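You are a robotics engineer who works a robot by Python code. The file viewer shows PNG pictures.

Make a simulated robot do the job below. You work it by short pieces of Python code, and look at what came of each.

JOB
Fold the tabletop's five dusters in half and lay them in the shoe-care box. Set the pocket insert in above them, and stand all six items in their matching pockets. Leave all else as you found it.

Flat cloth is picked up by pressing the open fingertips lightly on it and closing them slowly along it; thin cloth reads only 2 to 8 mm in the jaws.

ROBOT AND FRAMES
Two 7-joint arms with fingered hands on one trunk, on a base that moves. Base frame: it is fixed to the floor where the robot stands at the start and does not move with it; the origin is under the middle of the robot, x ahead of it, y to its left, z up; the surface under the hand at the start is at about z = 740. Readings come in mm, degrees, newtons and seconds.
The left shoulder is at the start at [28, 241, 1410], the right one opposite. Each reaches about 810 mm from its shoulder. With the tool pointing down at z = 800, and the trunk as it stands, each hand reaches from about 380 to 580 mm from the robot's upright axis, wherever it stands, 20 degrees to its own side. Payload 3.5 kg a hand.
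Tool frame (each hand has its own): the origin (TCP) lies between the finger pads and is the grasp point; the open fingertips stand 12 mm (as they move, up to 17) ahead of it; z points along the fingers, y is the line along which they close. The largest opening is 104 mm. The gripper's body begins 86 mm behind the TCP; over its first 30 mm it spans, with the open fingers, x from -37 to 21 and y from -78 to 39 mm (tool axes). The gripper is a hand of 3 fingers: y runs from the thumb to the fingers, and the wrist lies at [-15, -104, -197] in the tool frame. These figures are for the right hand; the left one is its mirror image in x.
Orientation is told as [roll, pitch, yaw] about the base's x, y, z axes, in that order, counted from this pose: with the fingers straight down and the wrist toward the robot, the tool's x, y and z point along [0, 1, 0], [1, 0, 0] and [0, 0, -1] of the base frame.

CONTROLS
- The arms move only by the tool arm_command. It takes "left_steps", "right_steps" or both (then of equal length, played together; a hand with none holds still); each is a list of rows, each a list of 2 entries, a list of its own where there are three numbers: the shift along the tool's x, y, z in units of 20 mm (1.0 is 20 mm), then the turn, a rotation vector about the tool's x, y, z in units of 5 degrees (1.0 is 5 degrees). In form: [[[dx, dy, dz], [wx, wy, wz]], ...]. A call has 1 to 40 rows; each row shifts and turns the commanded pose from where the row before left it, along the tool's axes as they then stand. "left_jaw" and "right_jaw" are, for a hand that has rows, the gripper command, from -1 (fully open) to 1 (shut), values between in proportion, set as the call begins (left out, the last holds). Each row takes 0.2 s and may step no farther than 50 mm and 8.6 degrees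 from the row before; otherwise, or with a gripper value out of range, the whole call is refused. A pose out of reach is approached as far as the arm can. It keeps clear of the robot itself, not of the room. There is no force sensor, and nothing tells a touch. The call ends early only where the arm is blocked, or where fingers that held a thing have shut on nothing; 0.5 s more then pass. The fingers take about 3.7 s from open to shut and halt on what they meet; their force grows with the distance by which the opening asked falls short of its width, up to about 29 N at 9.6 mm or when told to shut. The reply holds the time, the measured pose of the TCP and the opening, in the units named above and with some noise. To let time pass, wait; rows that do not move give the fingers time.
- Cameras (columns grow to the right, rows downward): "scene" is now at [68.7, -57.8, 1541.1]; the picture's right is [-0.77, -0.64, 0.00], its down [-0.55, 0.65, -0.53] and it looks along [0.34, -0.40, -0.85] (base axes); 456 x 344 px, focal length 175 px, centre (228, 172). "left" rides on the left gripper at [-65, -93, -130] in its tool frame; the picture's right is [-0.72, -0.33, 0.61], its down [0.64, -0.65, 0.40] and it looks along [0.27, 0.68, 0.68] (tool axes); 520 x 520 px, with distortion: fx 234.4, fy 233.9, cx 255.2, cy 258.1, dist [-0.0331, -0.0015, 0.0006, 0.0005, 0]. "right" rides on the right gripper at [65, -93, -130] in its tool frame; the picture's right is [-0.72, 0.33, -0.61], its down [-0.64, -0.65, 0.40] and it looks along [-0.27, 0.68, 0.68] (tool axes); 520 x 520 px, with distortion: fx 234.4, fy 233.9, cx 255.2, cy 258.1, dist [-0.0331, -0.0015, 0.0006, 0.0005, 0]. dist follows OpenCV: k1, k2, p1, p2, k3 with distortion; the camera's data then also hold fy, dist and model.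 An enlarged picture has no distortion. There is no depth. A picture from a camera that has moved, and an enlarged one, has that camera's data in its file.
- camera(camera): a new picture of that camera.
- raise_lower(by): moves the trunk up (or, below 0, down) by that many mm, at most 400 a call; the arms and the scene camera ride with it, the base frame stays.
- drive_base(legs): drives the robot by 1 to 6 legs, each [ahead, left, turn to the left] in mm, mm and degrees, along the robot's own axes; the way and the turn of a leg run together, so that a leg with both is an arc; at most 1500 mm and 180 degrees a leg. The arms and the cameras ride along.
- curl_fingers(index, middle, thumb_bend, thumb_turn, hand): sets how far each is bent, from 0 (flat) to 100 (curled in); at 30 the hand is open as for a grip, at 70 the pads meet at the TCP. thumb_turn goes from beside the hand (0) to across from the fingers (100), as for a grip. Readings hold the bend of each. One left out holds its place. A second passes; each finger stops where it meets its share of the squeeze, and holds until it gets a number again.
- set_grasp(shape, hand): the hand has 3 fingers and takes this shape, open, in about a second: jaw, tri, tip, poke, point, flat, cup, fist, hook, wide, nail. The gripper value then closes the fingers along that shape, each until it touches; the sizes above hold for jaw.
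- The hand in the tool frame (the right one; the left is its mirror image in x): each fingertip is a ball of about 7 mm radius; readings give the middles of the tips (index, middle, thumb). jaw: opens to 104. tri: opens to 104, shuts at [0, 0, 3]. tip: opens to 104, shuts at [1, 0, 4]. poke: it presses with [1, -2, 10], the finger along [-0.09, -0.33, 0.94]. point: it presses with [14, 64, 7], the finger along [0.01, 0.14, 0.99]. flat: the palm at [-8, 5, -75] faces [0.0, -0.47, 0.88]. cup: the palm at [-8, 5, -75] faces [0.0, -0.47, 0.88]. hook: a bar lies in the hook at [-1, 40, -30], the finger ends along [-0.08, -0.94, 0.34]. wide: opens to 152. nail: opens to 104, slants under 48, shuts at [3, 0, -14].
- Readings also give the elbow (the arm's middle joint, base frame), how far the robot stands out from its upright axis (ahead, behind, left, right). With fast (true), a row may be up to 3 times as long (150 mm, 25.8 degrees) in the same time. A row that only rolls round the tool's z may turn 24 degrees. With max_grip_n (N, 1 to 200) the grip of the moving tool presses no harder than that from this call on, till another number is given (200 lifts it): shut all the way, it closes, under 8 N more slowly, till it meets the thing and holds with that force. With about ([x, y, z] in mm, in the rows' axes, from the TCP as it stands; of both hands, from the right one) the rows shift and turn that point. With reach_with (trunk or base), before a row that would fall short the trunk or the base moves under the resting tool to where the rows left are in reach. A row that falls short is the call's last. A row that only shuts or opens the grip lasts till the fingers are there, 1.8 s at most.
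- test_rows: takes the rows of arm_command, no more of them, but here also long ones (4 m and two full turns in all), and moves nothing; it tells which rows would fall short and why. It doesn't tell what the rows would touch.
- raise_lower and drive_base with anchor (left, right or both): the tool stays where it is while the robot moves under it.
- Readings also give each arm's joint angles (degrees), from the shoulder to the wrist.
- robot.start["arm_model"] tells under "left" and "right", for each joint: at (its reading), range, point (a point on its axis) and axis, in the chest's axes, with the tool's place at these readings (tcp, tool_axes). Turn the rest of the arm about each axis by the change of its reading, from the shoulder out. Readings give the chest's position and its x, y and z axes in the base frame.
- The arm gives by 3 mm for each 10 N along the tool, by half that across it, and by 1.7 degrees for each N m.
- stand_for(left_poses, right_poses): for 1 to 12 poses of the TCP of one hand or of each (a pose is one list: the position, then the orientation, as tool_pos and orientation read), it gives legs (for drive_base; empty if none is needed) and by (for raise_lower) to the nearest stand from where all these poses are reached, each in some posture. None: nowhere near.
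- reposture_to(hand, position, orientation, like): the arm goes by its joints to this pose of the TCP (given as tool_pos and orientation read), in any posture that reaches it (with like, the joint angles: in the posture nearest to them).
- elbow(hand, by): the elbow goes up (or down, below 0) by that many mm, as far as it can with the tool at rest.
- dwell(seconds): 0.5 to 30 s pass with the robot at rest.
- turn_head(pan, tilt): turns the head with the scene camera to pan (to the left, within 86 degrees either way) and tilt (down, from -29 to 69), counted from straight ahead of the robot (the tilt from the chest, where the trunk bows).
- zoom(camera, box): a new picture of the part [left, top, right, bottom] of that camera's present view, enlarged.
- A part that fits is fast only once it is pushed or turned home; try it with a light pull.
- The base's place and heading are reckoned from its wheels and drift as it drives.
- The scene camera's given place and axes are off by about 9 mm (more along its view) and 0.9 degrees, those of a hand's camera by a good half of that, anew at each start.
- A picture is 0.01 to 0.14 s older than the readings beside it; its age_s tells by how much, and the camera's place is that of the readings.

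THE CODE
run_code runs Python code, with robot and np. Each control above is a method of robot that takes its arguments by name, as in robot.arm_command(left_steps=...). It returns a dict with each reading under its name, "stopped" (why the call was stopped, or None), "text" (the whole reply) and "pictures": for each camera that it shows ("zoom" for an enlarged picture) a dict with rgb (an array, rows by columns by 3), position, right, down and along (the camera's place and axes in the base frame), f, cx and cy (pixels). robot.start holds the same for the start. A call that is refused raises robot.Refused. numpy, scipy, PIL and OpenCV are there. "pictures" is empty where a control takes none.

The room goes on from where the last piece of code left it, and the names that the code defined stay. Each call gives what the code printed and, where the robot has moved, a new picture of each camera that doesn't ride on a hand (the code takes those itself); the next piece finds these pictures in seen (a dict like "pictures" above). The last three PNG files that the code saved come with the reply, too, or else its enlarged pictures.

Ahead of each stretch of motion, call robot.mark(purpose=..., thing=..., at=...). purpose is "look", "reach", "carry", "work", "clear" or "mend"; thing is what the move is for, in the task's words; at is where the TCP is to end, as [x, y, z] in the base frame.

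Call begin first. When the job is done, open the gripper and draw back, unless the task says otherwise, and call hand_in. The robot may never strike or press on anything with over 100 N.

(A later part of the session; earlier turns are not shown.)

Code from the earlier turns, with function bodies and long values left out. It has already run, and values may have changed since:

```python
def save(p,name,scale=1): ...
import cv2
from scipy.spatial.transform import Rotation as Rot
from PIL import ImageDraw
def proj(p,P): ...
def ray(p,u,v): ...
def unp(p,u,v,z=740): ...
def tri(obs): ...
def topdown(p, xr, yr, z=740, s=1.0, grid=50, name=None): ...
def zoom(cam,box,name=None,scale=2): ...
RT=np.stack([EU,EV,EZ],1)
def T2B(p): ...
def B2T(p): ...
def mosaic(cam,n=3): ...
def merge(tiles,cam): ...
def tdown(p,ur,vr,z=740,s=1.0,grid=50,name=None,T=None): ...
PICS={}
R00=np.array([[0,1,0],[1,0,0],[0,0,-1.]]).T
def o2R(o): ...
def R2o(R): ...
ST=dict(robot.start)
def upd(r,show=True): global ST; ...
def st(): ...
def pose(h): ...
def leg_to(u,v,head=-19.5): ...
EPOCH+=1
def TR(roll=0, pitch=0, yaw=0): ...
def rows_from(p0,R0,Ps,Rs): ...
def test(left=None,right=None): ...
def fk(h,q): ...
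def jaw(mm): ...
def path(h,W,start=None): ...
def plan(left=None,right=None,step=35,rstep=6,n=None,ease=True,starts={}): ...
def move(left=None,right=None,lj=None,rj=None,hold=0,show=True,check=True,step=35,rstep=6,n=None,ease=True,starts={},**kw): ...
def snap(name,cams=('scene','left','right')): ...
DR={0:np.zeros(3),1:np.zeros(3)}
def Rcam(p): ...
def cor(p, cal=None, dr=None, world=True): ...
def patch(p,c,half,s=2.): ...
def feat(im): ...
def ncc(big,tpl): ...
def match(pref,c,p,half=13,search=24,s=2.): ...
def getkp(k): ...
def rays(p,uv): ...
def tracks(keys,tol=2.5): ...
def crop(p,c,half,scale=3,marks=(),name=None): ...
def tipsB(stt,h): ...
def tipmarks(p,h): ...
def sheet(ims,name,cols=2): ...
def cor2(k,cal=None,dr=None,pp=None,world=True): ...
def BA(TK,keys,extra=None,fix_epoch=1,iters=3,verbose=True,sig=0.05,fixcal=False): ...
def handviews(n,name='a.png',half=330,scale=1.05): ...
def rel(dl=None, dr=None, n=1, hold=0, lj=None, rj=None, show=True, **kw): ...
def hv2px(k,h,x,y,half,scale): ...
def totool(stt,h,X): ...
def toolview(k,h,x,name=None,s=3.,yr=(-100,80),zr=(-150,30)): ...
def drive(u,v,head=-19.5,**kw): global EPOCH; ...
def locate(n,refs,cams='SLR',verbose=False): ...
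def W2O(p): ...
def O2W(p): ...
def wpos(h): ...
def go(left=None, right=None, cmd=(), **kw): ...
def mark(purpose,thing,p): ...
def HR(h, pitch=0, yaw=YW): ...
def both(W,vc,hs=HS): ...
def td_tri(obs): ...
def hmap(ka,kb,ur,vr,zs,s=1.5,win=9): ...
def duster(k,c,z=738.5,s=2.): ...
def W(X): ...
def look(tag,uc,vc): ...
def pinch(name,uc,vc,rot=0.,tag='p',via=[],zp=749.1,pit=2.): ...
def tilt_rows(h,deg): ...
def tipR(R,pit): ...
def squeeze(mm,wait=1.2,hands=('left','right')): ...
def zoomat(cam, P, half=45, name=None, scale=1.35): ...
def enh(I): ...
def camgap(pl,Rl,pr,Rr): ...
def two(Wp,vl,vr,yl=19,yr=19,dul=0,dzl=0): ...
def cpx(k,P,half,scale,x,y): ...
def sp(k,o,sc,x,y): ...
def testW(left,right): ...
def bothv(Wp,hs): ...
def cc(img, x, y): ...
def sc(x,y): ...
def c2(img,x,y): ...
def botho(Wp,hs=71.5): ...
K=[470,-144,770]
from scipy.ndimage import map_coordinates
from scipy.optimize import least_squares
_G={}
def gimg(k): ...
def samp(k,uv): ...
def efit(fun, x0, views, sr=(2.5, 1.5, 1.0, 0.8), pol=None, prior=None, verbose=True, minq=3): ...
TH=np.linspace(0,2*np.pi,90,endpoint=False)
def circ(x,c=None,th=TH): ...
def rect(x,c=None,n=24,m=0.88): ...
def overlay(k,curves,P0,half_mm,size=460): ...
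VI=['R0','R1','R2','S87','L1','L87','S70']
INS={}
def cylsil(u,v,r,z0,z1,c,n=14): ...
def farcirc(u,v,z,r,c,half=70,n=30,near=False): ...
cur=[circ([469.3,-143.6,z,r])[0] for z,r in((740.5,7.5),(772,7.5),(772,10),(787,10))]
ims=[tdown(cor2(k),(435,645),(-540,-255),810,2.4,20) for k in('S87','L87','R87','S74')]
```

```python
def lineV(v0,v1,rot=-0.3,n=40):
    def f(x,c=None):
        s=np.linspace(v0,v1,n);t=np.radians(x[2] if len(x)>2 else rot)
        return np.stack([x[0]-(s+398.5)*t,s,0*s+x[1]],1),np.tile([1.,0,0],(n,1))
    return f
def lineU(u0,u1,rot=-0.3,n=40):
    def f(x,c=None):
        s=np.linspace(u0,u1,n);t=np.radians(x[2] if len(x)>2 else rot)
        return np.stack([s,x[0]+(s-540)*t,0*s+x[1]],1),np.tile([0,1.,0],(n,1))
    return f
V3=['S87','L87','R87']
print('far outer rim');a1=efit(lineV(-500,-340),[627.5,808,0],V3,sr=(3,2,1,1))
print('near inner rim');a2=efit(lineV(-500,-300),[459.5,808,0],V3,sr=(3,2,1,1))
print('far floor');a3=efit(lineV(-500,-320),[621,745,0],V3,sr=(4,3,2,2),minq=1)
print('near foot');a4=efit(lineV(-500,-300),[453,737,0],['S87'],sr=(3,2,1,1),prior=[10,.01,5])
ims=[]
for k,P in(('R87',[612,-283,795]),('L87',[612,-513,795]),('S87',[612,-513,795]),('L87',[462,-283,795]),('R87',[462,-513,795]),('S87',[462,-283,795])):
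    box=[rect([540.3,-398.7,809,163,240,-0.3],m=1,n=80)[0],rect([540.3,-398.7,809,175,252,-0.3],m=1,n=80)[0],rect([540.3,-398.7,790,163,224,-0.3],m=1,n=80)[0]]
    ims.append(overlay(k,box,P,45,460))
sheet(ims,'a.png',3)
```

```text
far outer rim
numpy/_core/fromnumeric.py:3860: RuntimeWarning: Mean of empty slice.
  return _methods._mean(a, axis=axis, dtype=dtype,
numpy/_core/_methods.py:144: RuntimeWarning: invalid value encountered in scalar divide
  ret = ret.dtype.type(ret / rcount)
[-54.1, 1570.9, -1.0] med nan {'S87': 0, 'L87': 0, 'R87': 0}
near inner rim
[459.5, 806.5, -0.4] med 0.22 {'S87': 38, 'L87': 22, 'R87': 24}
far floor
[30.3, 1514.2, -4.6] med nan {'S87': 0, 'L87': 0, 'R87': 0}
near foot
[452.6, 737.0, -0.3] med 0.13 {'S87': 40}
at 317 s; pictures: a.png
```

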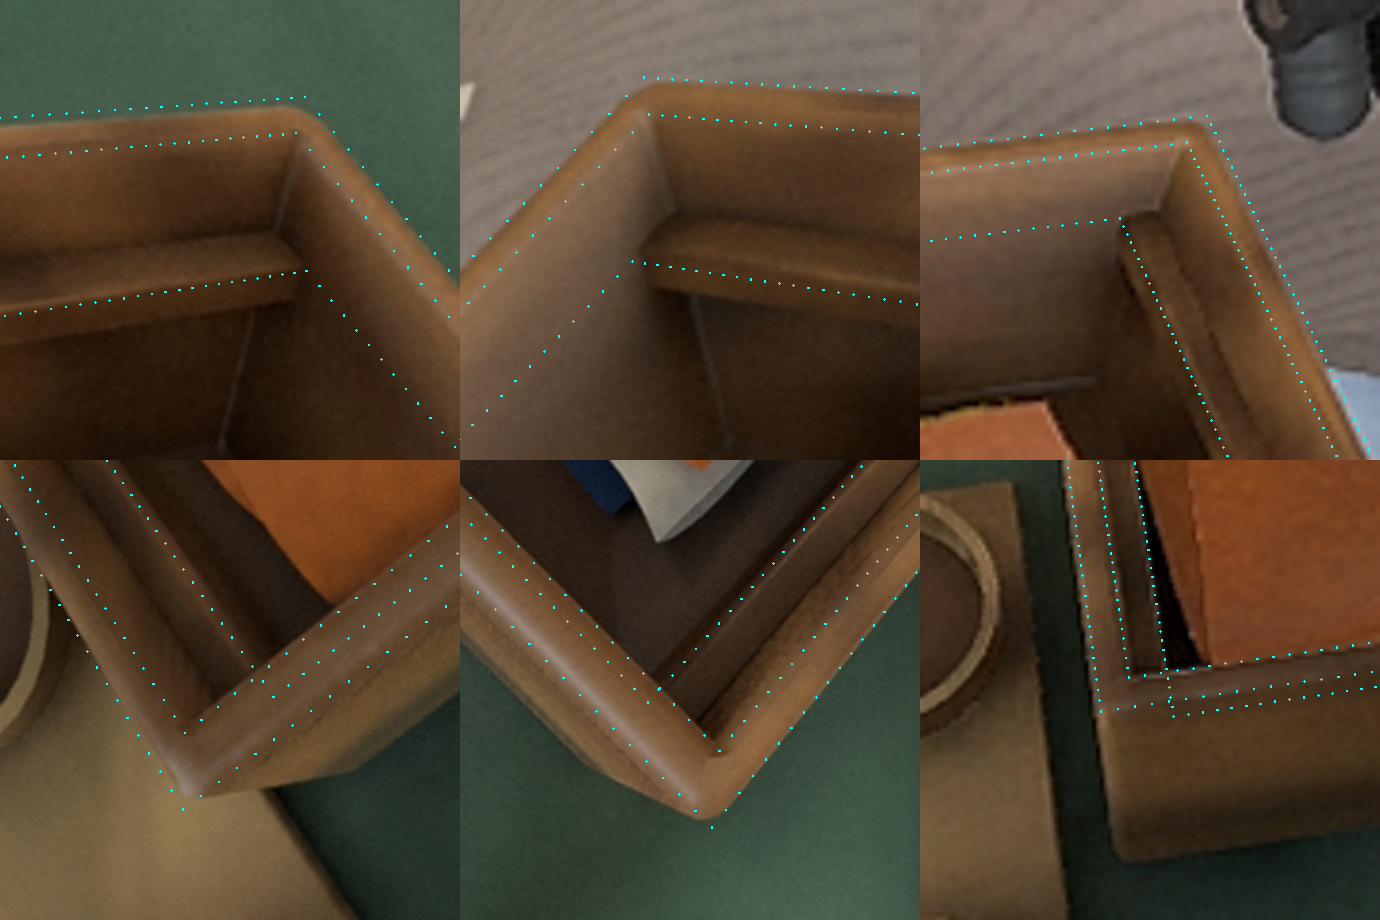

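```python
def opx(k,P0,half_mm,size,x,y):
    q=cor2(k);c=proj(q,T2B(P0))[0];d=np.linalg.norm(T2B(P0)-q['position'])/q['f'];half=int(half_mm/d);s=size/2/half
    return (q,int(c[0]-half)+x/s-.5,int(c[1]-half)+y/s-.5)
X,r=tri([opx('L87',[612,-513,795],45,460,220,215),opx('S87',[612,-513,795],45,460,240,212)]);print('ledge corner right',B2T(X),r)
def views_of(P,n=12,m=25,excl=()):
    out=[]
    for k in PICS:
        if k in excl: continue
        try: q=cor2(k)
        except Exception: continue
        Pb=T2B(P);V=Pb-q['position']
        if V@q['along']<0.5*np.linalg.norm(V): continue
        c=proj(q,Pb)[0];H,Wd=q['rgb'].shape[:2]
        if np.all(np.isfinite(c)) and m<c[0]<Wd-m and m<c[1]<H-m and q['rgb'][int(c[1])-3:int(c[1])+3,int(c[0])-3:int(c[0])+3].sum()>100:
            out.append((round(float(np.linalg.norm(V)/q['f']),2),k,np.round(B2T(q['position'])).astype(int).tolist()))
    out.sort();res=[]
    for o in out:
        if all(np.linalg.norm(np.array(o[2])-x[2])>40 for x in res): res.append(o)
    return res[:n]
ITEM0={'black':[705,-300,755],'brown':[590,-80,755],'pink':[415,-465,750],'blue':[400,-525,770],'white':[420,-610,760],'brush':[500,-575,755]}
for n,P in ITEM0.items(): print(n,[(o[1],o[2]) for o in views_of(P)])
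print({h:[ (j['range']) for j in robot.start['arm_model'][h]['joints']] if 'joints' in robot.start['arm_model'][h] else robot.start['arm_model'][h] for h in('right',)})
q,im=zoomat('scene',[450,-545,760],half=42,scale=2.4);PICS['Zi']=q;im.save('a.png')
```

```text
ledge corner right [ 618.6 -517.4  792.9] [0.3 0.3]
black [('R77', [638, -163, 884]), ('L74', [542, -233, 999]), ('L86', [433, -383, 869]), ('L20', [518, -372, 1011]), ('R82', [589, -170, 1029]), ('R9', [433, -429, 871]), ('L18', [420, -373, 920]), ('L71', [453, -379, 966]), ('R75', [469, -288, 996]), ('L82', [595, -122, 1027]), ('R20', [512, -429, 1011]), ('L17', [553, -367, 1074])]
brown [('R66', [540, 98, 905]), ('R52', [523, 133, 884]), ('R65', [416, 89, 882]), ('L82', [595, -122, 1027]), ('R33', [575, 40, 1002]), ('L52', [548, 170, 883]), ('R4', [375, 59, 883]), ('L74', [542, -233, 999]), ('R51', [493, 87, 981]), ('L70', [561, -193, 1032]), ('L4', [382, 116, 882]), ('L58', [613, 215, 881])]
pink [('R18', [417, -429, 922]), ('R83', [433, -419, 960]), ('R32', [412, -432, 1003]), ('R73', [454, -425, 1017]), ('R10', [364, -427, 1017]), ('L10', [369, -372, 1016]), ('R29', [304, -419, 1050]), ('L29', [309, -362, 1049]), ('R0', [325, -255, 1058]), ('R1', [272, -258, 1058]), ('S70', [246, -266, 1233]), ('S29', [74, -389, 1233])]
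blue [('R72', [414, -432, 937]), ('R32', [412, -432, 1003]), ('R85', [437, -461, 1020]), ('R10', [364, -427, 1017]), ('R29', [304, -419, 1050]), ('L7', [317, -379, 1072]), ('R1', [272, -258, 1058]), ('S70', [246, -266, 1233]), ('S29', [74, -389, 1233]), ('S17', [198, -380, 1326]), ('S10', [114, -411, 1326]), ('S33', [235, 81, 1234])]
white [('R10', [364, -427, 1017]), ('R29', [304, -419, 1050]), ('L7', [317, -379, 1072]), ('R1', [272, -258, 1058]), ('S70', [246, -266, 1233]), ('S29', [74, -389, 1233]), ('S17', [198, -380, 1326]), ('S10', [114, -411, 1326]), ('L56', [584, 229, 883]), ('S33', [235, 81, 1234]), ('S3', [193, 83, 1330]), ('S0', [77, -22, 1545])]
brush [('R9', [433, -429, 871]), ('R18', [417, -429, 922]), ('R71', [450, -432, 968]), ('L72', [417, -378, 934]), ('R32', [412, -432, 1003]), ('R85', [437, -461, 1020]), ('R74', [454, -393, 1011]), ('L32', [417, -375, 1002]), ('R10', [364, -427, 1017]), ('L10', [369, -372, 1016]), ('R29', [304, -419, 1050]), ('L29', [309, -362, 1049])]
{'right': {'at': [-28.73, 55.99, -4.14, 107.35, 27.77, -33.55, 31.03], 'range': [[-66.0, 170.0], [-23.0, 147.0], [-147.0, 147.0], [2.0, 144.0], [-164.0, 164.0], [-115.0, 115.0], [-172.0, 172.0]], 'point': [[20.0, -173.5, 0.0], [20.0, -240.5, 0.0], [-4.3, -315.5, -44.4], [-36.8, -489.4, -163.2], [42.2, -486.3, -213.4], [210.2, -432.2, -281.8], [244.3, -432.2, -325.0]], 'axis': [[0.0, -1.0, 0.0], [-0.8769, 0.0, 0.4806], [-0.2688, -0.829, -0.4905], [0.4606, -0.5578, 0.6904], [0.8876, 0.2858, -0.3613], [0.4056, -0.8566, 0.3189], [0.619, 0.0007, -0.7854]], 'slides': [False, False, False, False, False, False, False], 'tcp': [318.9, -417.0, -476.7], 'tool_axes': [[-0.0009, 1.0, 0.0002], [0.9998, 0.0009, 0.0217], [0.0217, 0.0002, -0.9998]]}}
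at 317 s; pictures: a.png
```

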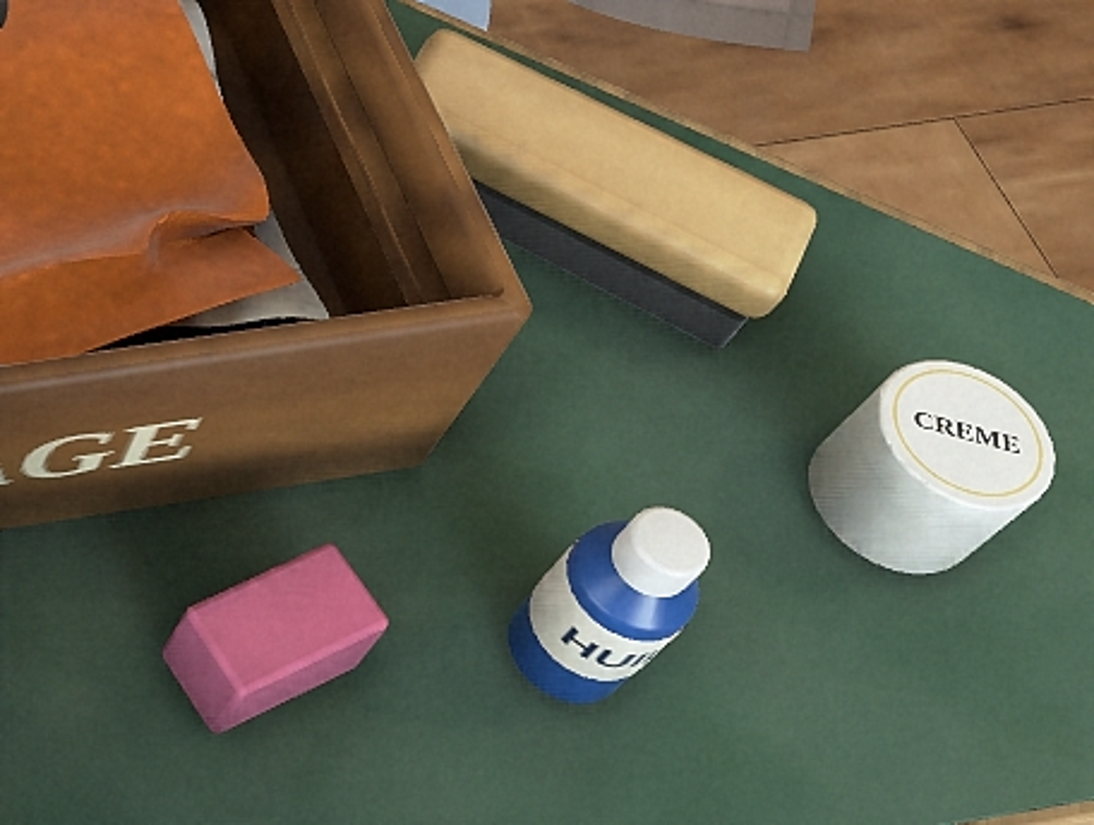

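```python
VW_={'black':['R77','L74','R82','R75'],'brown':['R66','L82','L74','R4'],'pink':['R18','R83','L10','Zi'],'blue':['R32','R10','R29','Zi'],'white':['R10','R29','R1','Zi'],'brush':['R18','R71','R85','Zi']}
ims=[]
for n,vs in VW_.items():
    for k in vs: ims.append(overlay(k,[],ITEM0[n],75 if n=='brush' else 55,260))
sheet(ims[:12],'a.png',4);sheet(ims[12:],'b.png',4)
```

```text
at 317 s; pictures: a.png, b.png
```

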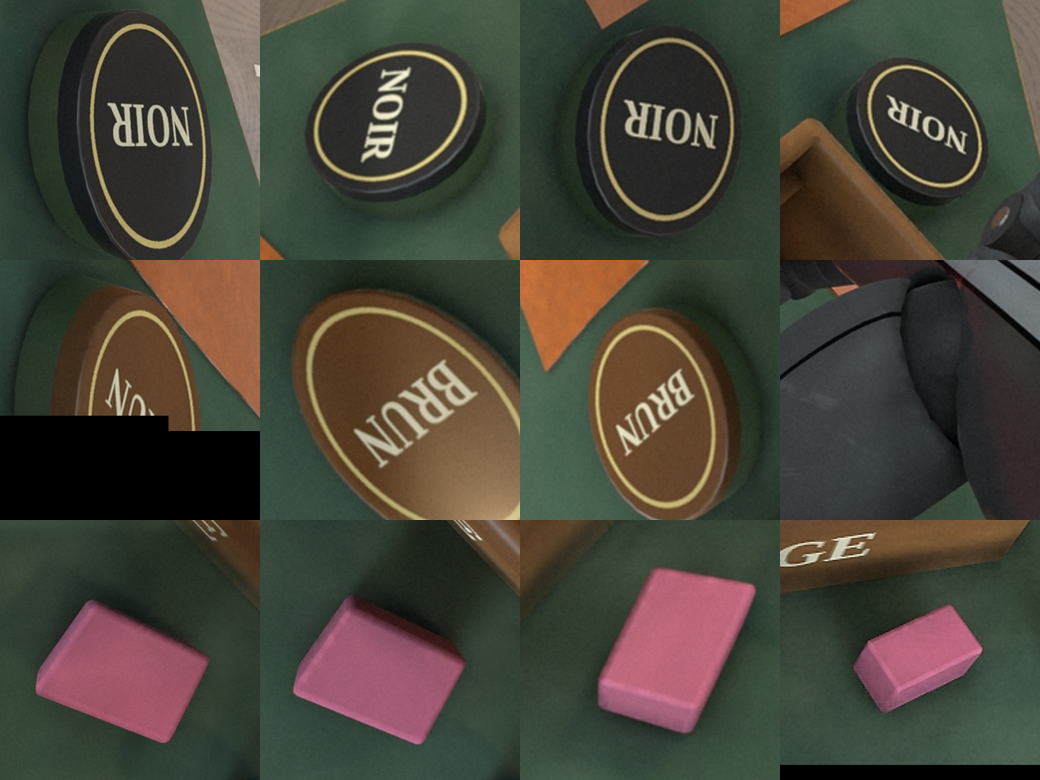

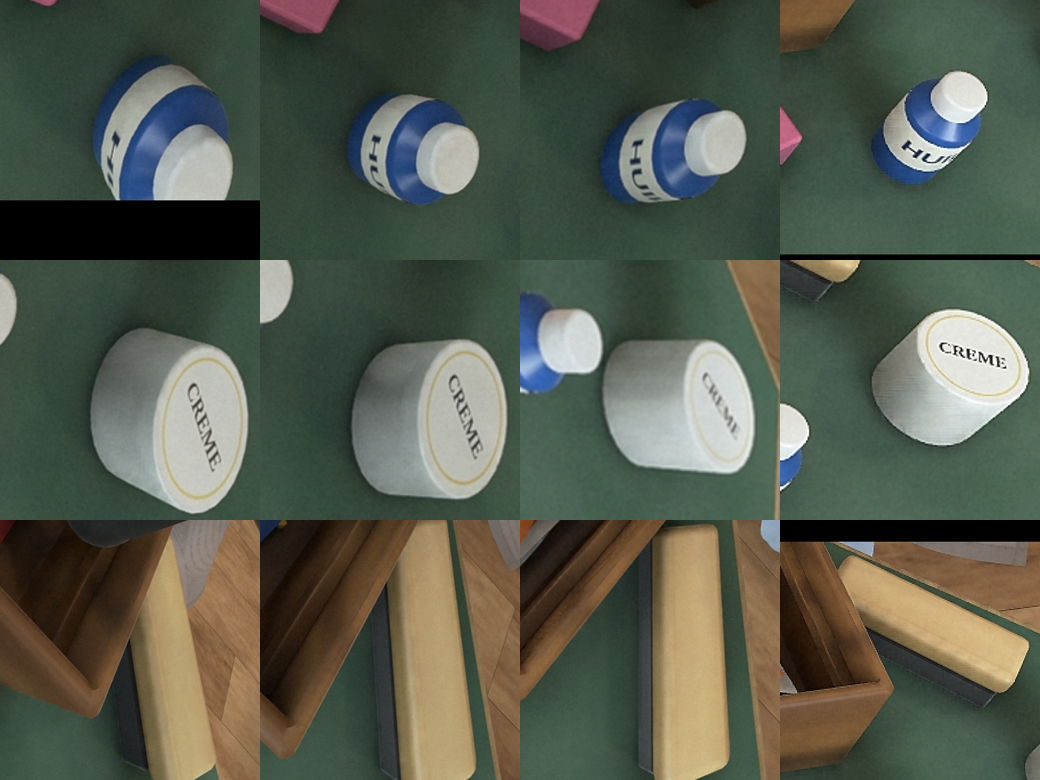

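```python
def T(n,pts):
    h=75 if n=='brush' else 55
    X,r=tri([opx(k,ITEM0[n],h,260,*p) for k,p in zip(VW_[n],pts) if p is not None]);return np.round(B2T(X),1),r
print('black',T('black',[(150,136),(130,116),(142,130),(143,122)]))
print('brown',T('brown',[None,(145,150),(138,154),None]))
print('blue',T('blue',[None,(193,158),(203,140),(181,92)]))
print('white',T('white',[(202,166),(204,157),(203,146),(193,94)]))
print('pink',T('pink',[(207,138),(203,143),(233,68),(171,85)]),T('pink',[(166,221),(160,222),None,(201,130)]),T('pink',[(37,169),(34,171),(171,212),None]))
a=[tdown(cor2(k),(380,450),(-500,-430),756,6,10) for k in('R18','R83','L10','Zi')]
sheet(a,'a.png',4)
a=[tdown(cor2(k),(460,580),(-640,-520),766,4,20) for k in('R71','R85','Zi')]
sheet(a,'b.png',3)
```

```text
black (array([ 704.8, -300.8,  762.7]), array([0.5, 1.8, 1.1, 1. ]))
brown (array([585.3, -78.7, 754.5]), array([0.8, 0.8]))
blue (array([ 402.8, -536.6,  794.5]), array([0.6, 1. , 0.9]))
white (array([ 423.8, -628.3,  774.5]), array([0.4, 0.6, 0.1, 0.6]))
pink (array([ 420.9, -482.9,  763.8]), array([ 5.5,  5.2, 15.4,  4.9])) (array([ 406.7, -487. ,  762.2]), array([0.5, 0.2, 0.4])) (array([ 394.8, -452.2,  745.4]), array([1.1, 1.4, 2. ]))
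at 317 s; pictures: a.png, b.png
```

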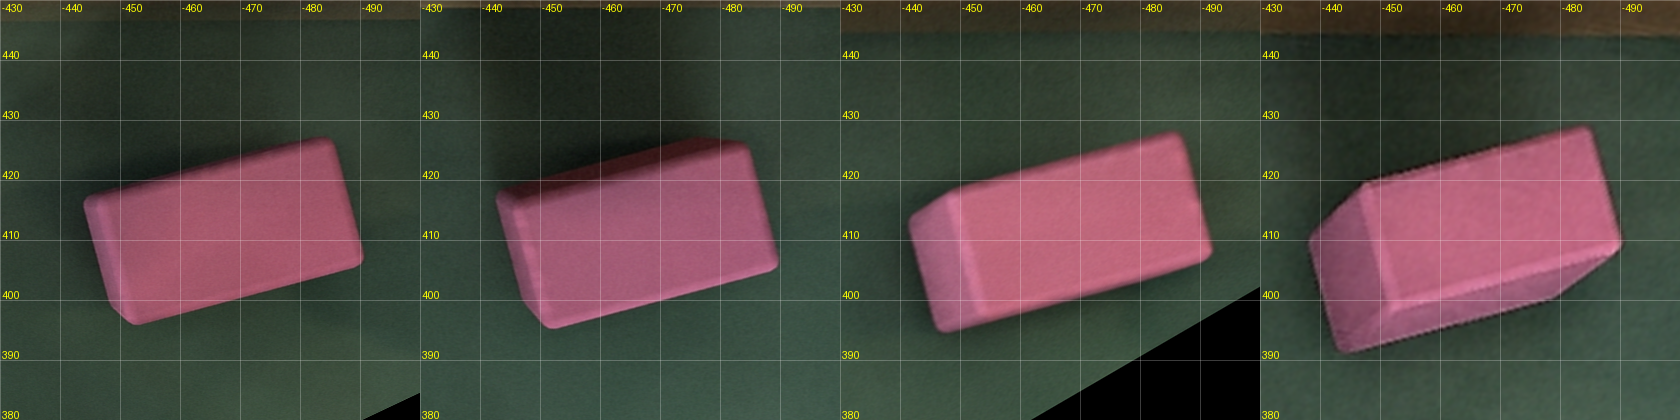

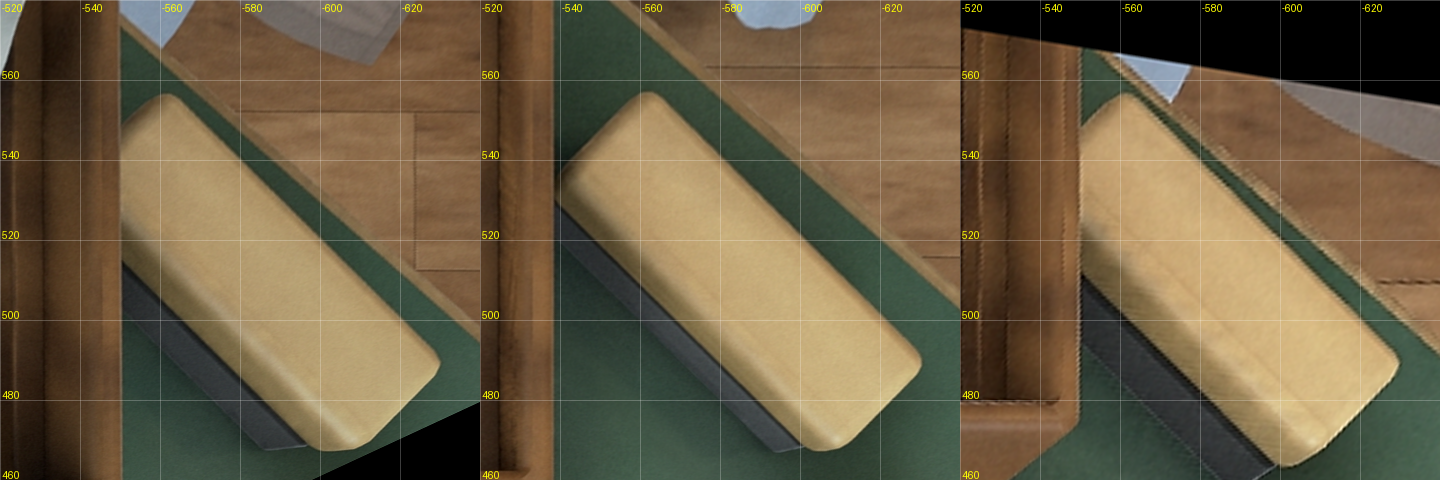

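```python
from scipy.spatial import ConvexHull
import warnings;warnings.filterwarnings('ignore')
def sfit(fun,x0,views,prior,sr=(3,2,1.2,1),pol=None,sel=None,minq=2,verbose=True):
    x=np.array(x0,float);Q={k:cor2(k) for k in views};prior=np.array(prior,float)
    for s in sr:
        obs=[]
        for k in views:
            P=fun(x);p=proj(Q[k],T2B(P));good=np.isfinite(p).all(1)
            if good.mean()<0.99: continue
            hv=ConvexHull(p).vertices;h=p[hv];seg=np.roll(h,-1,0)-h;L=np.linalg.norm(seg,axis=1);cum=np.r_[0,np.cumsum(L)]
            t=np.linspace(0,cum[-1],120,endpoint=False);i=np.searchsorted(cum,t,side='right')-1;fr=((t-cum[i])/L[i])[:,None]
            a=h[i]+fr*seg[i];n=np.stack([seg[i,1],-seg[i,0]],1)/L[i][:,None];P3=P[hv][i]*(1-fr)+np.roll(P[hv],-1,0)[i]*fr
            sc_=np.linalg.norm(T2B(P.mean(0))-Q[k]['position'])/Q[k]['f']
            ts=np.linspace(-s-.3,s+.3,41)/sc_;I=samp(k,a[:,None,:]+ts[None,:,None]*n[:,None,:]);D=np.gradient(I,axis=1)/(ts[1]-ts[0])
            M=np.linalg.norm(D,axis=2) if pol is None else D@np.array(pol,float)
            M=np.nan_to_num(M,nan=-1e3);j=M.argmax(1);ok=(j>1)&(j<39)&(M.max(1)>minq)&(np.nan_to_num(I.sum(2)).min(1)>3)
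            if sel is not None: ok&=sel(P3,x)
            obs.append((k,(a+ts[j][:,None]*n)[ok],n[ok],sc_))
        def f(y):
            Pb=T2B(fun(y));o=[((proj(Q[k],Pb)@n.T).max(0)-(e*n).sum(1))*sc_ for k,e,n,sc_ in obs if len(e)]
            return np.nan_to_num(np.concatenate(o+[(y-np.array(x0))/prior*0.3]))
        x=least_squares(f,x,loss='cauchy',f_scale=0.35).x
    if verbose: print(np.round(x,1).tolist(),'med %.2f'%np.median(np.abs(f(x))),{k:len(e) for k,e,*_ in obs})
    return x
def cyl(u,v,r,z0,z1,rr=1.0):
    P=[]
    for a in np.radians([0,30,60,90]):
        P+=[circ([u,v,z1-rr+rr*np.sin(a),r-rr+rr*np.cos(a)])[0],circ([u,v,z0+rr-rr*np.sin(a),r-rr+rr*np.cos(a)])[0]]
    return np.concatenate(P)
_S=np.array([[np.cos(a)*np.cos(b),np.sin(a)*np.cos(b),np.sin(b)] for a in np.radians([0,22.5,45,67.5,90]) for b in np.radians([0,22.5,45,67.5,90])])
def rbox(u,v,t,a,b,z0,z1,rr):
    P=np.concatenate([(np.array([a/2-rr,b/2-rr,(z1-z0)/2-rr])+rr*_S)*np.array([i,j,k]) for i in(1,-1) for j in(1,-1) for k in(1,-1)])
    return P@Rot.from_euler('z',t,degrees=True).as_matrix().T+[u,v,(z0+z1)/2]
def hullpts(k,P):
    p=proj(cor2(k),T2B(P));return P[ConvexHull(p).vertices]
IT={}
print('black ring');x=efit(circ,[704.8,-300.8,762.5,28],['R77','L74','R82','S74','R73'],pol=[-.6,-.6,-.2],sr=(2,1.2,1));IT['black_ring']=x
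print('black lid');IT['black']=sfit(lambda y:cyl(y[0],y[1],y[2],y[3],y[4],1.5),[x[0],x[1],32,x[2]-9,x[2]],['R77','L74','R82','S74','R73'],[3,3,3,5,1],pol=[.2,1,.5])
print('brown ring');x=efit(circ,[585.3,-78.7,756,21],['L74','L70','S74','R0','L84','R51'],pol=[-.6,-.6,-.2],sr=(2,1.2,1));IT['brown_ring']=x
print('brown lid');IT['brown']=sfit(lambda y:cyl(y[0],y[1],y[2],y[3],y[4],1.5),[x[0],x[1],24,x[2]-7,x[2]],['L74','L70','S74','R0','L84','R51'],[3,3,3,5,1],pol=[-1,.3,0])
print('white');IT['white']=sfit(lambda y:cyl(y[0],y[1],y[2],y[3],y[4],1.5),[423.8,-628.3,18.5,737,774.5],['R10','R29','R1','Zi','S74'],[3,3,3,3,3],pol=[-.6,-.5,-.6])
print('blue cap');IT['bluecap']=sfit(lambda y:cyl(y[0],y[1],y[2],y[3],y[4],1),[402.8,-536.6,7.5,785,794.5],['R10','R29','R1','Zi','R32'],[3,3,3,3,3],pol=[-1,-.5,0],sr=(2,1.2,1))
print('blue body');IT['blue']=sfit(lambda y:cyl(y[0],y[1],y[2],y[3],y[4],1),[402.8,-536.6,12,737,775],['R10','R29','R1','Zi','R32'],[3,3,3,1,5],sr=(2,1.2,1),sel=lambda P,x:P[:,2]<772)
print('pink');IT['pink']=sfit(lambda y:rbox(y[0],y[1],y[2],y[3],y[4],y[5],y[6],1.5),[411,-467,105,39,21,737,762],['R18','R83','L10','Zi','R29','R0'],[3,3,5,3,3,3,3],pol=[-1,0,-.3])
print('brush');IT['brush']=sfit(lambda y:rbox(*y),[511,-584,45,93,29,752,767,4],['R71','R85','Zi','R87','R10','R29'],[5,5,5,5,5,5,5,2],pol=[-.8,-.5,0],sel=lambda P,x:P[:,1]<-552)
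mods={'black':cyl(*IT['black']),'brown':cyl(*IT['brown']),'white':cyl(*IT['white']),'blue':cyl(*IT['blue']),'pink':rbox(*IT['pink'],1.5),'brush':rbox(*IT['brush'])}
ims=[overlay(k,[hullpts(k,mods[n])]+([hullpts(k,cyl(*IT['bluecap']))] if n=='blue' else []),mods[n].mean(0),70 if n=='brush' else 50,345) for n,k in(('black','R77'),('black','L74'),('brown','L84'),('brown','R0'),('white','Zi'),('white','R10'),('blue','Zi'),('blue','R29'),('pink','Zi'),('pink','L10'),('brush','R87'),('brush','Zi'))]
sheet(ims,'a.png',4)
```

```text
black ring
[709.0, -302.7, 760.4, 28.4] med 0.18 {'R77': 90, 'L74': 90, 'R82': 90, 'S74': 87, 'R73': 90}
black lid
[709.0, -302.7, 32.8, 750.0, 760.4] med 0.20 {'R77': 120, 'L74': 114, 'R82': 117, 'S74': 114, 'R73': 115}
brown ring
[585.8, -79.8, 759.7, 21.4] med 0.26 {'L74': 90, 'L70': 90, 'S74': 87, 'R0': 87, 'L84': 89, 'R51': 40}
brown lid
[584.5, -79.8, 23.6, 757.3, 759.8] med 0.33 {'L74': 29, 'L70': 74, 'S74': 94, 'R0': 99, 'L84': 99, 'R51': 83}
white
[424.2, -629.1, 19.0, 737.6, 773.5] med 0.29 {'R10': 120, 'R29': 104, 'R1': 120, 'Zi': 120, 'S74': 117}
blue cap
[402.4, -537.2, 8.0, 784.4, 795.9] med 0.31 {'R10': 120, 'R29': 116, 'R1': 120, 'Zi': 120, 'R32': 77}
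blue body
[402.6, -537.3, 13.1, 736.9, 771.0] med 0.41 {'R10': 88, 'R29': 100, 'R1': 101, 'Zi': 101, 'R32': 77}
pink
[411.6, -466.6, 105.2, 38.7, 21.8, 738.5, 762.9] med 0.20 {'R18': 114, 'R83': 95, 'L10': 95, 'Zi': 102, 'R29': 102, 'R0': 96}
brush
Traceback (most recent call last):
  File "code128", line 45, in <module>
    print('brush');IT['brush']=sfit(lambda y:rbox(*y),[511,-584,45,93,29,752,767,4],['R71','R85','Zi','R87','R10','R29'],[5,5,5,5,5,5,5,2],pol=[-.8,-.5,0],sel=lambda P,x:P[:,1]<-552)
                               ~~~~^^^^^^^^^^^^^^^^^^^^^^^^^^^^^^^^^^^^^^^^^^^^^^^^^^^^^^^^^^^^^^^^^^^^^^^^^^^^^^^^^^^^^^^^^^^^^^^^^^^^^^^^^^^^^^^^^^^^^^^^^^^^^^^^^^^^^^^^^^^^^^^^^^^
  File "code128", line 10, in sfit
    hv=ConvexHull(p).vertices;h=p[hv];seg=np.roll(h,-1,0)-h;L=np.linalg.norm(seg,axis=1);cum=np.r_[0,np.cumsum(L)]
       ~~~~~~~~~~^^^
ValueError: Points cannot contain NaN
at 317 s; pictures: none, as the robot has not moved
```

```python
vs=[k for k in ['R71','R85','Zi','R87','R10','R29','S74'] if np.isfinite(proj(cor2(k),T2B(rbox(511,-584,45,100,35,750,770,4)))).all()];print(vs)
IT['brush']=sfit(lambda y:rbox(*y),[511,-584,45,93,29,752,767,4],vs,[5,5,5,5,5,5,5,2],pol=[-.8,-.5,0],sel=lambda P,x:P[:,1]<-552)
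IT['brown']=np.array([585.6,-79.8,24.6,750,759.7])
mods={'black':cyl(*IT['black']),'brown':cyl(*IT['brown']),'white':cyl(*IT['white']),'blue':cyl(*IT['blue']),'pink':rbox(*IT['pink'],1.5),'brush':rbox(*IT['brush'])}
ims=[overlay(k,[hullpts(k,mods[n])]+([hullpts(k,cyl(*IT['bluecap']))] if n=='blue' else []),mods[n].mean(0),70 if n=='brush' else 50,345) for n,k in(('black','R77'),('black','L74'),('brown','L84'),('brown','R0'),('white','Zi'),('white','R10'),('blue','Zi'),('blue','R29'),('pink','Zi'),('pink','L10'),('brush','R87'),('brush','Zi'))]
sheet(ims,'a.png',4)
```

```text
['R71', 'R85', 'Zi', 'R87', 'R10', 'R29', 'S74']
[512.3, -587.7, 45.8, 97.7, 32.9, 751.6, 765.8, 3.9] med 0.20 {'R71': 103, 'R85': 103, 'Zi': 103, 'R87': 105, 'R10': 86, 'R29': 86, 'S74': 103}
at 317 s; pictures: a.png
```

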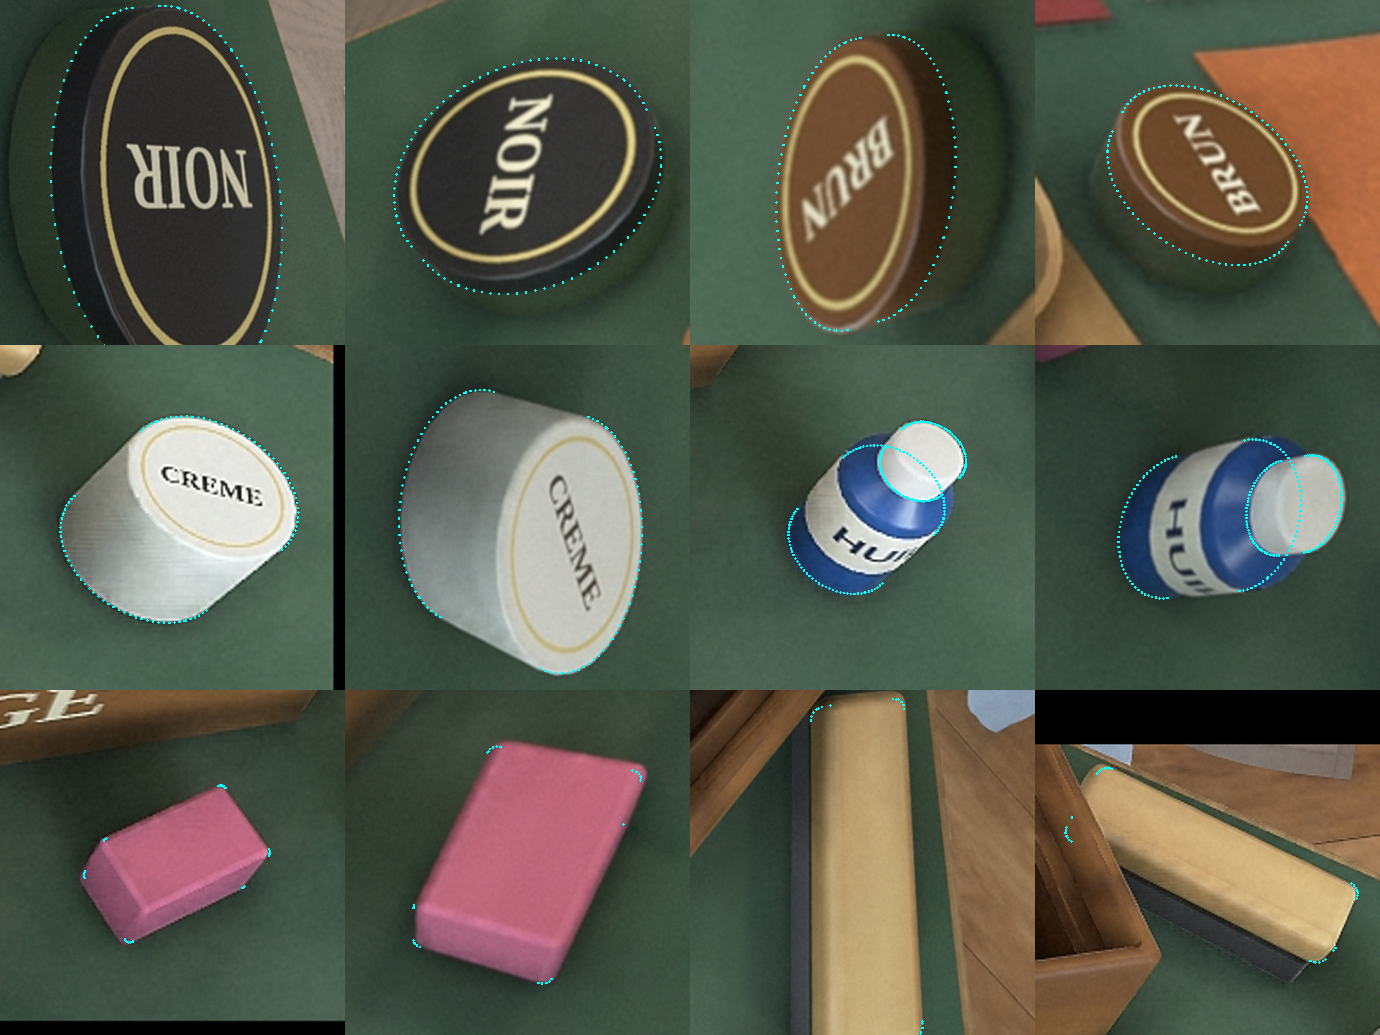

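```python
def toB(p,R):
    Z=Rot.from_rotvec([0,0,-np.radians(DR[EPOCH][2])]).as_matrix()
    e=Rot.from_matrix(Z@R@R00.T).as_euler('xyz',degrees=True);return [float(x) for x in np.r_[T2B(W2O(p)),e]]
Y=lambda y,p=0:RT@Rot.from_euler('y',-p,degrees=True).as_matrix()@Rot.from_euler('z',y,degrees=True).as_matrix()@R00
print(np.abs(Y(20)-TR(0,0,20)).max())
PL={'left':{'insert':[([469,-144,840],Y(-30)),([469,-144,786],Y(-30)),([472,-150,875],Y(-30)),([540,-399,875],Y(-30)),([540,-399,840],Y(-30))],
 'black':[([709,-303,810],Y(-40)),([709,-303,760],Y(-40)),([690,-305,850],Y(-40)),([576,-325,850],Y(-40)),([576,-325,821],Y(-40))],
 'brown':[([586,-80,810],Y(-30)),([586,-80,760],Y(-30)),([600,-200,870],Y(-40)),([586,-481,860],Y(-55)),([586,-481,821],Y(-55))],
 'pinkL':[([411,-466,830],Y(-75)),([411,-466,762],Y(-75)),([411,-466,850],Y(-60)),([489,-433,850],Y(0)),([489,-433,822],Y(0))]},
 'right':{'insertR':[([469,-144,840],Y(30)),([469,-144,786],Y(30)),([472,-150,875],Y(30)),([540,-399,875],Y(30)),([540,-399,840],Y(30))],
 'blue':[([402,-537,840],Y(70)),([402,-537,772],Y(70)),([402,-537,865],Y(70)),([596,-403,865],Y(50)),([596,-403,832],Y(50))],
 'white':[([424,-629,830],Y(25)),([424,-629,770],Y(25)),([424,-629,865],Y(25)),([490,-487,860],Y(15)),([490,-487,829],Y(15))],
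 'pink':[([411,-466,830],Y(105)),([411,-466,762],Y(105)),([411,-466,850],Y(100)),([489,-433,850],Y(0)),([489,-433,822],Y(0))],
 'brush':[([510,-590,840],Y(-44)),([510,-590,763],Y(-44)),([510,-590,880],Y(-44)),([486,-339,880],Y(0)),([486,-339,822],Y(0))]}}
for h in PL:
    for n,Wp in PL[h].items():
        t=testW(Wp if h=='left' else None,Wp if h=='right' else None)
        print(h,n,t[:330])
        print('    ',robot.stand_for(**{h+'_poses':[toB(*w) for w in Wp]})['text'][:200])
```

```text
0.0
left insert every row is in reach
     legs: []
by: 0.0
left black every row is in reach
     legs: [[0.0, -75.0, 0.0]]
by: -100.0
left brown every row is in reach
     legs: [[0.0, 0.0, -15.0]]
by: 0.0
left pinkL every row is in reach
     legs: []
by: 0.0
right insertR right hand would fall short: row 1, 2, 3, 4 (row 1: the arm would meet the other arm; short by 201.0 mm and 10.0 degrees; another posture of the arm reaches the last pose; with reach_with the robot looks for a place from which the rows are in reach)
     legs: []
by: 100.0
right blue every row is in reach
     legs: []
by: 0.0
right white right hand would fall short: row 4 (row 4: joint 4 at its end (1 is at the shoulder); short by 98.0 mm and 6.0 degrees; another posture of the arm reaches the last pose; with reach_with the robot looks for a place from which the rows are in reach)
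     legs: []
by: 100.0
right pink right hand would fall short: row 4, 5 (row 4: joint 4 at its end (1 is at the shoulder); short by 36.0 mm and 45.0 degrees; another posture of the arm reaches the last pose; with reach_with the robot looks for a place from which the rows are in reach)
     legs: []
by: 100.0
right brush right hand would fall short: row 4, 5 (row 4: the arm would meet the other arm; short by 34.0 mm and 6.0 degrees; the last pose is in reach with the trunk moved by -50.0 mm; with reach_with the robot looks for a place from which the rows are in reach)
     legs: []
by: 100.0
at 317 s; pictures: scene
```

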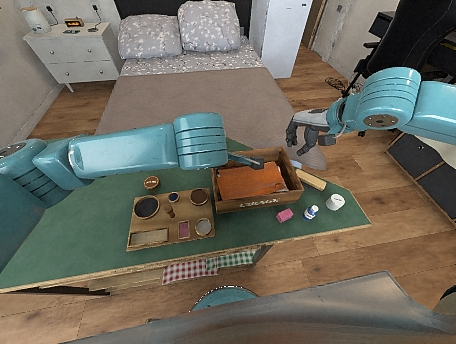

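```python
def tcp_for(P,R,off):  # TCP such that world point P lies at tool offset off
    return np.array(P,float)-RT.T@R@np.array(off,float)
KN=[469.1,-143.7,785.5];RK=Y(-25)
pk=tcp_for(KN,RK,[2.4,0.5,0]);print(pk)
mark('reach','pocket insert',pk)
r=go(left=[([495,-190,872],Y(-20,2)),(pk+[0,0,45],RK)],right=[([538,-550,897],Y(12)),([530,-580,900],Y(12))],lj=jaw(48),step=25)
snap('88')
cur=[circ([469.1,-143.7,z,r])[0] for z,r in((740.5,8),(777,11),(789.5,11))]+[circ(INS[n])[0] for n in('black','blue','brown','white')]+[rect(INS[n])[0] for n in('brush','pink','plate')]
sheet([overlay('L88',cur,[470,-144,765],60,690),overlay('S88',cur,[470,-144,765],130,690)],'a.png')
print(wpos('left'),ST['left_opening'])
```

```text
[ 467.6 -145.7  785.5]
t 319.8 stopped: None | base [-24.5, -273.4, -19.1] chest [51.3, -299.6, 1099.7] pitch 13.2 travel [-193.0, 561.0] out [520.0, 240.0, 510.0, 600.0]
  left uvz [ 472.  -154.3  830. ] ori [0.1, 0.1, -44.9] open 47.2 bend [52.0, 52.0, 53.0, 100.0] q [75.5, 48.3, -79.2, 143.4, 37.1, -83.1, 66.2] elb [367.6 181.1 997. ]
  right uvz [ 531.1 -588.8  900. ] ori [0.3, 0.2, -8.1] open 21.2 bend [62.0, 62.0, 62.0, 100.0] q [86.9, 85.7, -72.6, 131.7, 67.6, -61.7, 39.8] elb [ 218.  -804.4 1089. ]
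   err left [-0.5  0.  -0.5]
   err right [-0.5  0.3  0. ]
[ 467.2 -145.7  830. ] 47.2
at 320 s; pictures: scene, a.png
```

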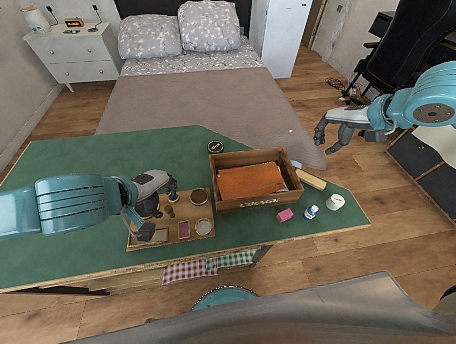

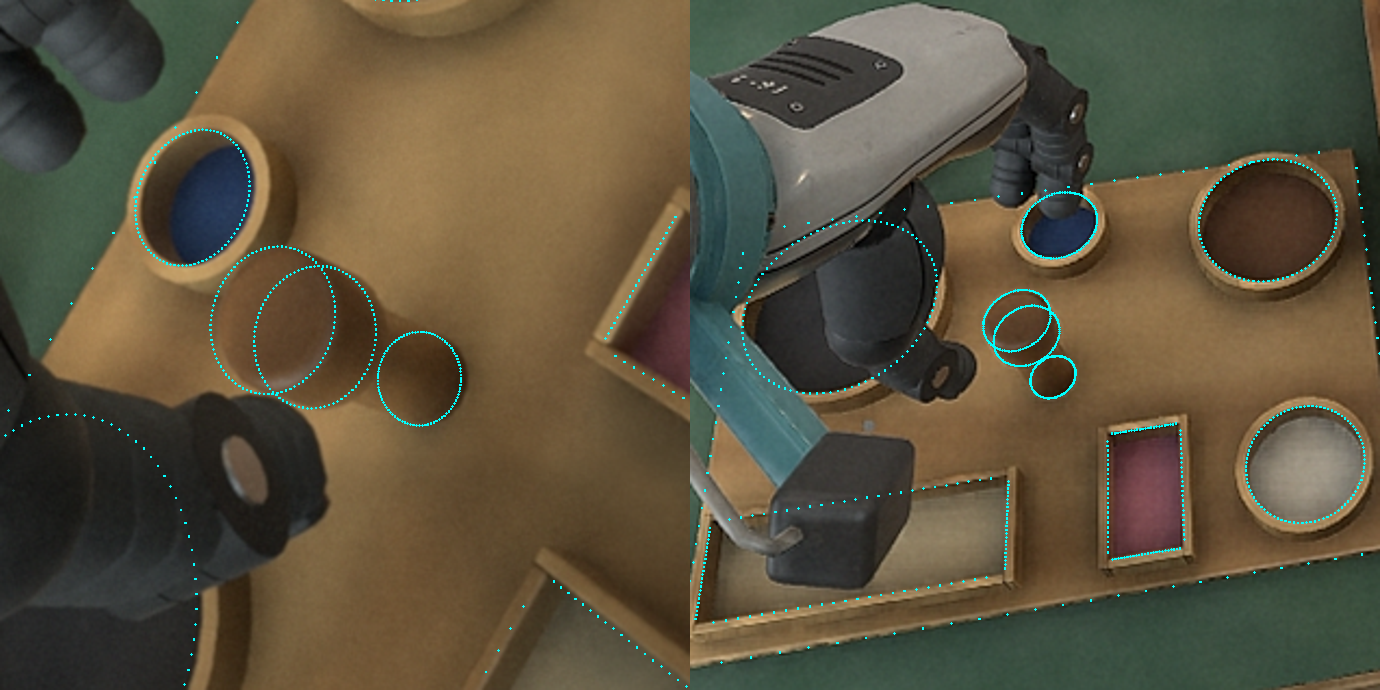

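```python
pk=tcp_for([468.7,-144.0,786.5],RK,[2.4,0.5,0])
print(testW([(pk,RK),(pk+[0,0,30],RK),(pk+[20,0,70],RK),(pk+[45,-10,92],RK),([539,-400,879],RK),([539,-400,840],RK)],None))
r=go(left=[(pk,RK)],cmd=('left',),step=18)
r=rel([0,0,0.01],None,lj=1,max_grip_n=25)
print(wpos('left'),ST['left_opening'],ST['left_bend'])
snap('89')
sheet([overlay('L89',cur,[470,-144,765],60,690),overlay('S89',cur,[470,-144,765],130,690)],'a.png')
```

```text
every row is in reach
t 321.3 stopped: None | base [-24.5, -273.4, -19.1] chest [51.3, -299.7, 1099.7] pitch 13.2 travel [-193.0, 561.0] out [520.0, 240.0, 510.0, 600.0]
  left uvz [ 471.6 -154.5  786.5] ori [0.0, 0.2, -44.8] open 47.2 bend [52.0, 52.0, 53.0, 100.0] q [69.4, 48.4, -83.0, 140.0, 28.2, -78.6, 65.7] elb [354.7 181.8 975. ]
  right uvz [ 531.2 -588.7  899.9] ori [0.3, 0.2, -8.0] open 21.2 bend [62.0, 62.0, 62.0, 100.0] q [86.9, 85.6, -72.6, 131.7, 67.5, -61.8, 39.8] elb [ 218.  -804.4 1089. ]
   err left [-0.4  0.1  0. ]
t 323.8 stopped: None | base [-24.5, -273.4, -19.1] chest [51.3, -299.7, 1099.7] pitch 13.2 travel [-193.0, 561.0] out [520.0, 240.0, 510.0, 600.0]
  left uvz [ 471.6 -154.5  786.5] ori [0.1, 0.2, -44.8] open 0.0 bend [70.0, 71.0, 70.0, 100.0] q [69.4, 48.4, -83.0, 140.0, 28.2, -78.6, 65.7] elb [354.7 181.8 975. ]
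  right uvz [ 531.2 -588.7  899.9] ori [0.3, 0.2, -8.1] open 21.2 bend [62.0, 62.0, 62.0, 100.0] q [86.9, 85.6, -72.6, 131.7, 67.5, -61.8, 39.8] elb [ 218.  -804.4 1089. ]
  tips [[-6.2, 2.1, 4.6], [10.3, 2.8, 3.2], [0.5, -5.6, 1.6]] [[6.0, 17.7, 4.6], [-11.2, 18.4, 4.7], [0.3, -18.5, 2.4]]
[ 466.8 -145.9  786.5] 0.0 [70.0, 71.0, 70.0, 100.0]
at 324 s; pictures: scene, a.png
```

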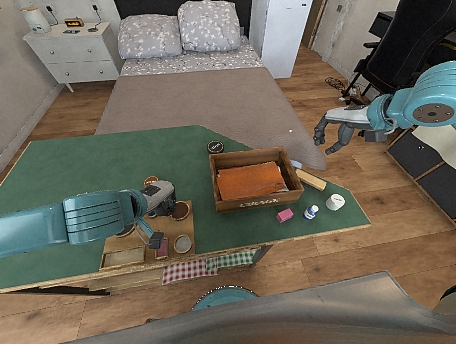

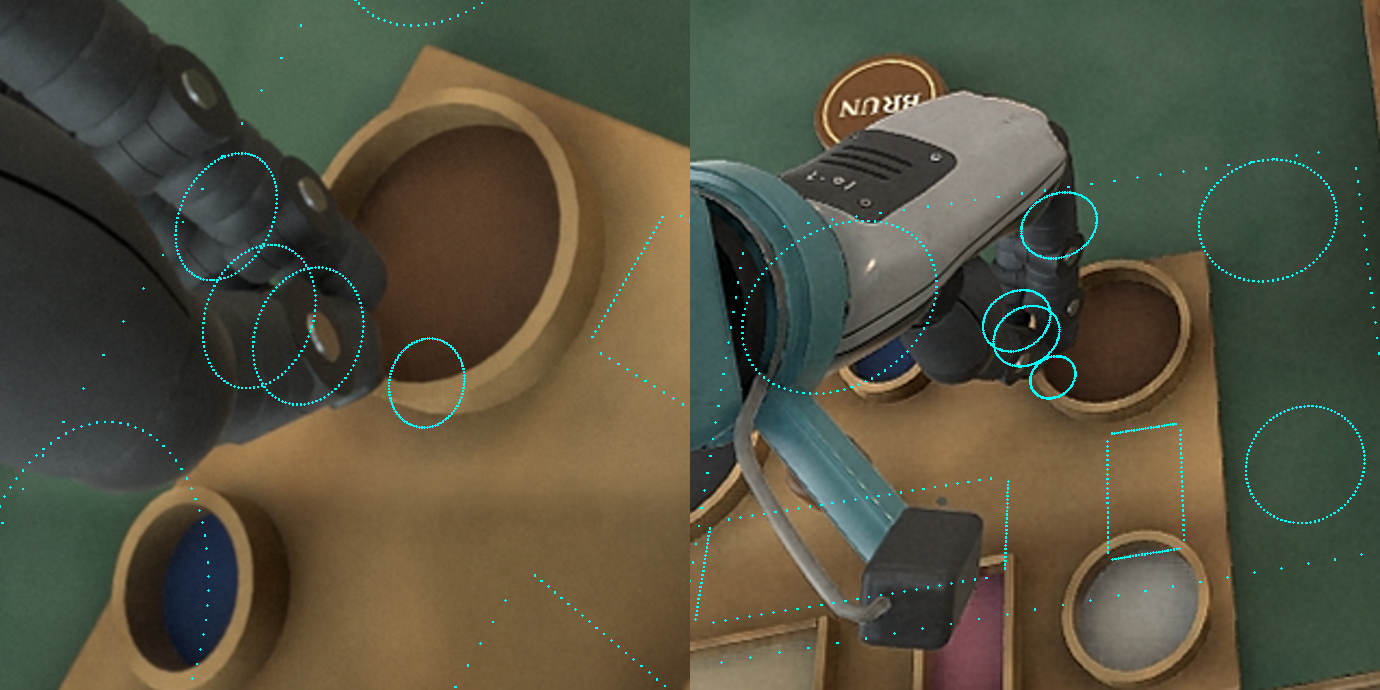

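```python
a=tdown(cor2('S89'),(320,640),(-300,80),740,2.2,20);b=tdown(cor2('L89'),(320,640),(-300,80),752,2.2,20)
sheet([a,b],'b.png',2)
im,o=crop(PICS['L89'],np.array(PICS['L89']['rgb'].shape[1::-1])/2,min(PICS['L89']['rgb'].shape[:2])//2,0.7);im.save('a.png')
```

```text
at 324 s; pictures: b.png, a.png
```

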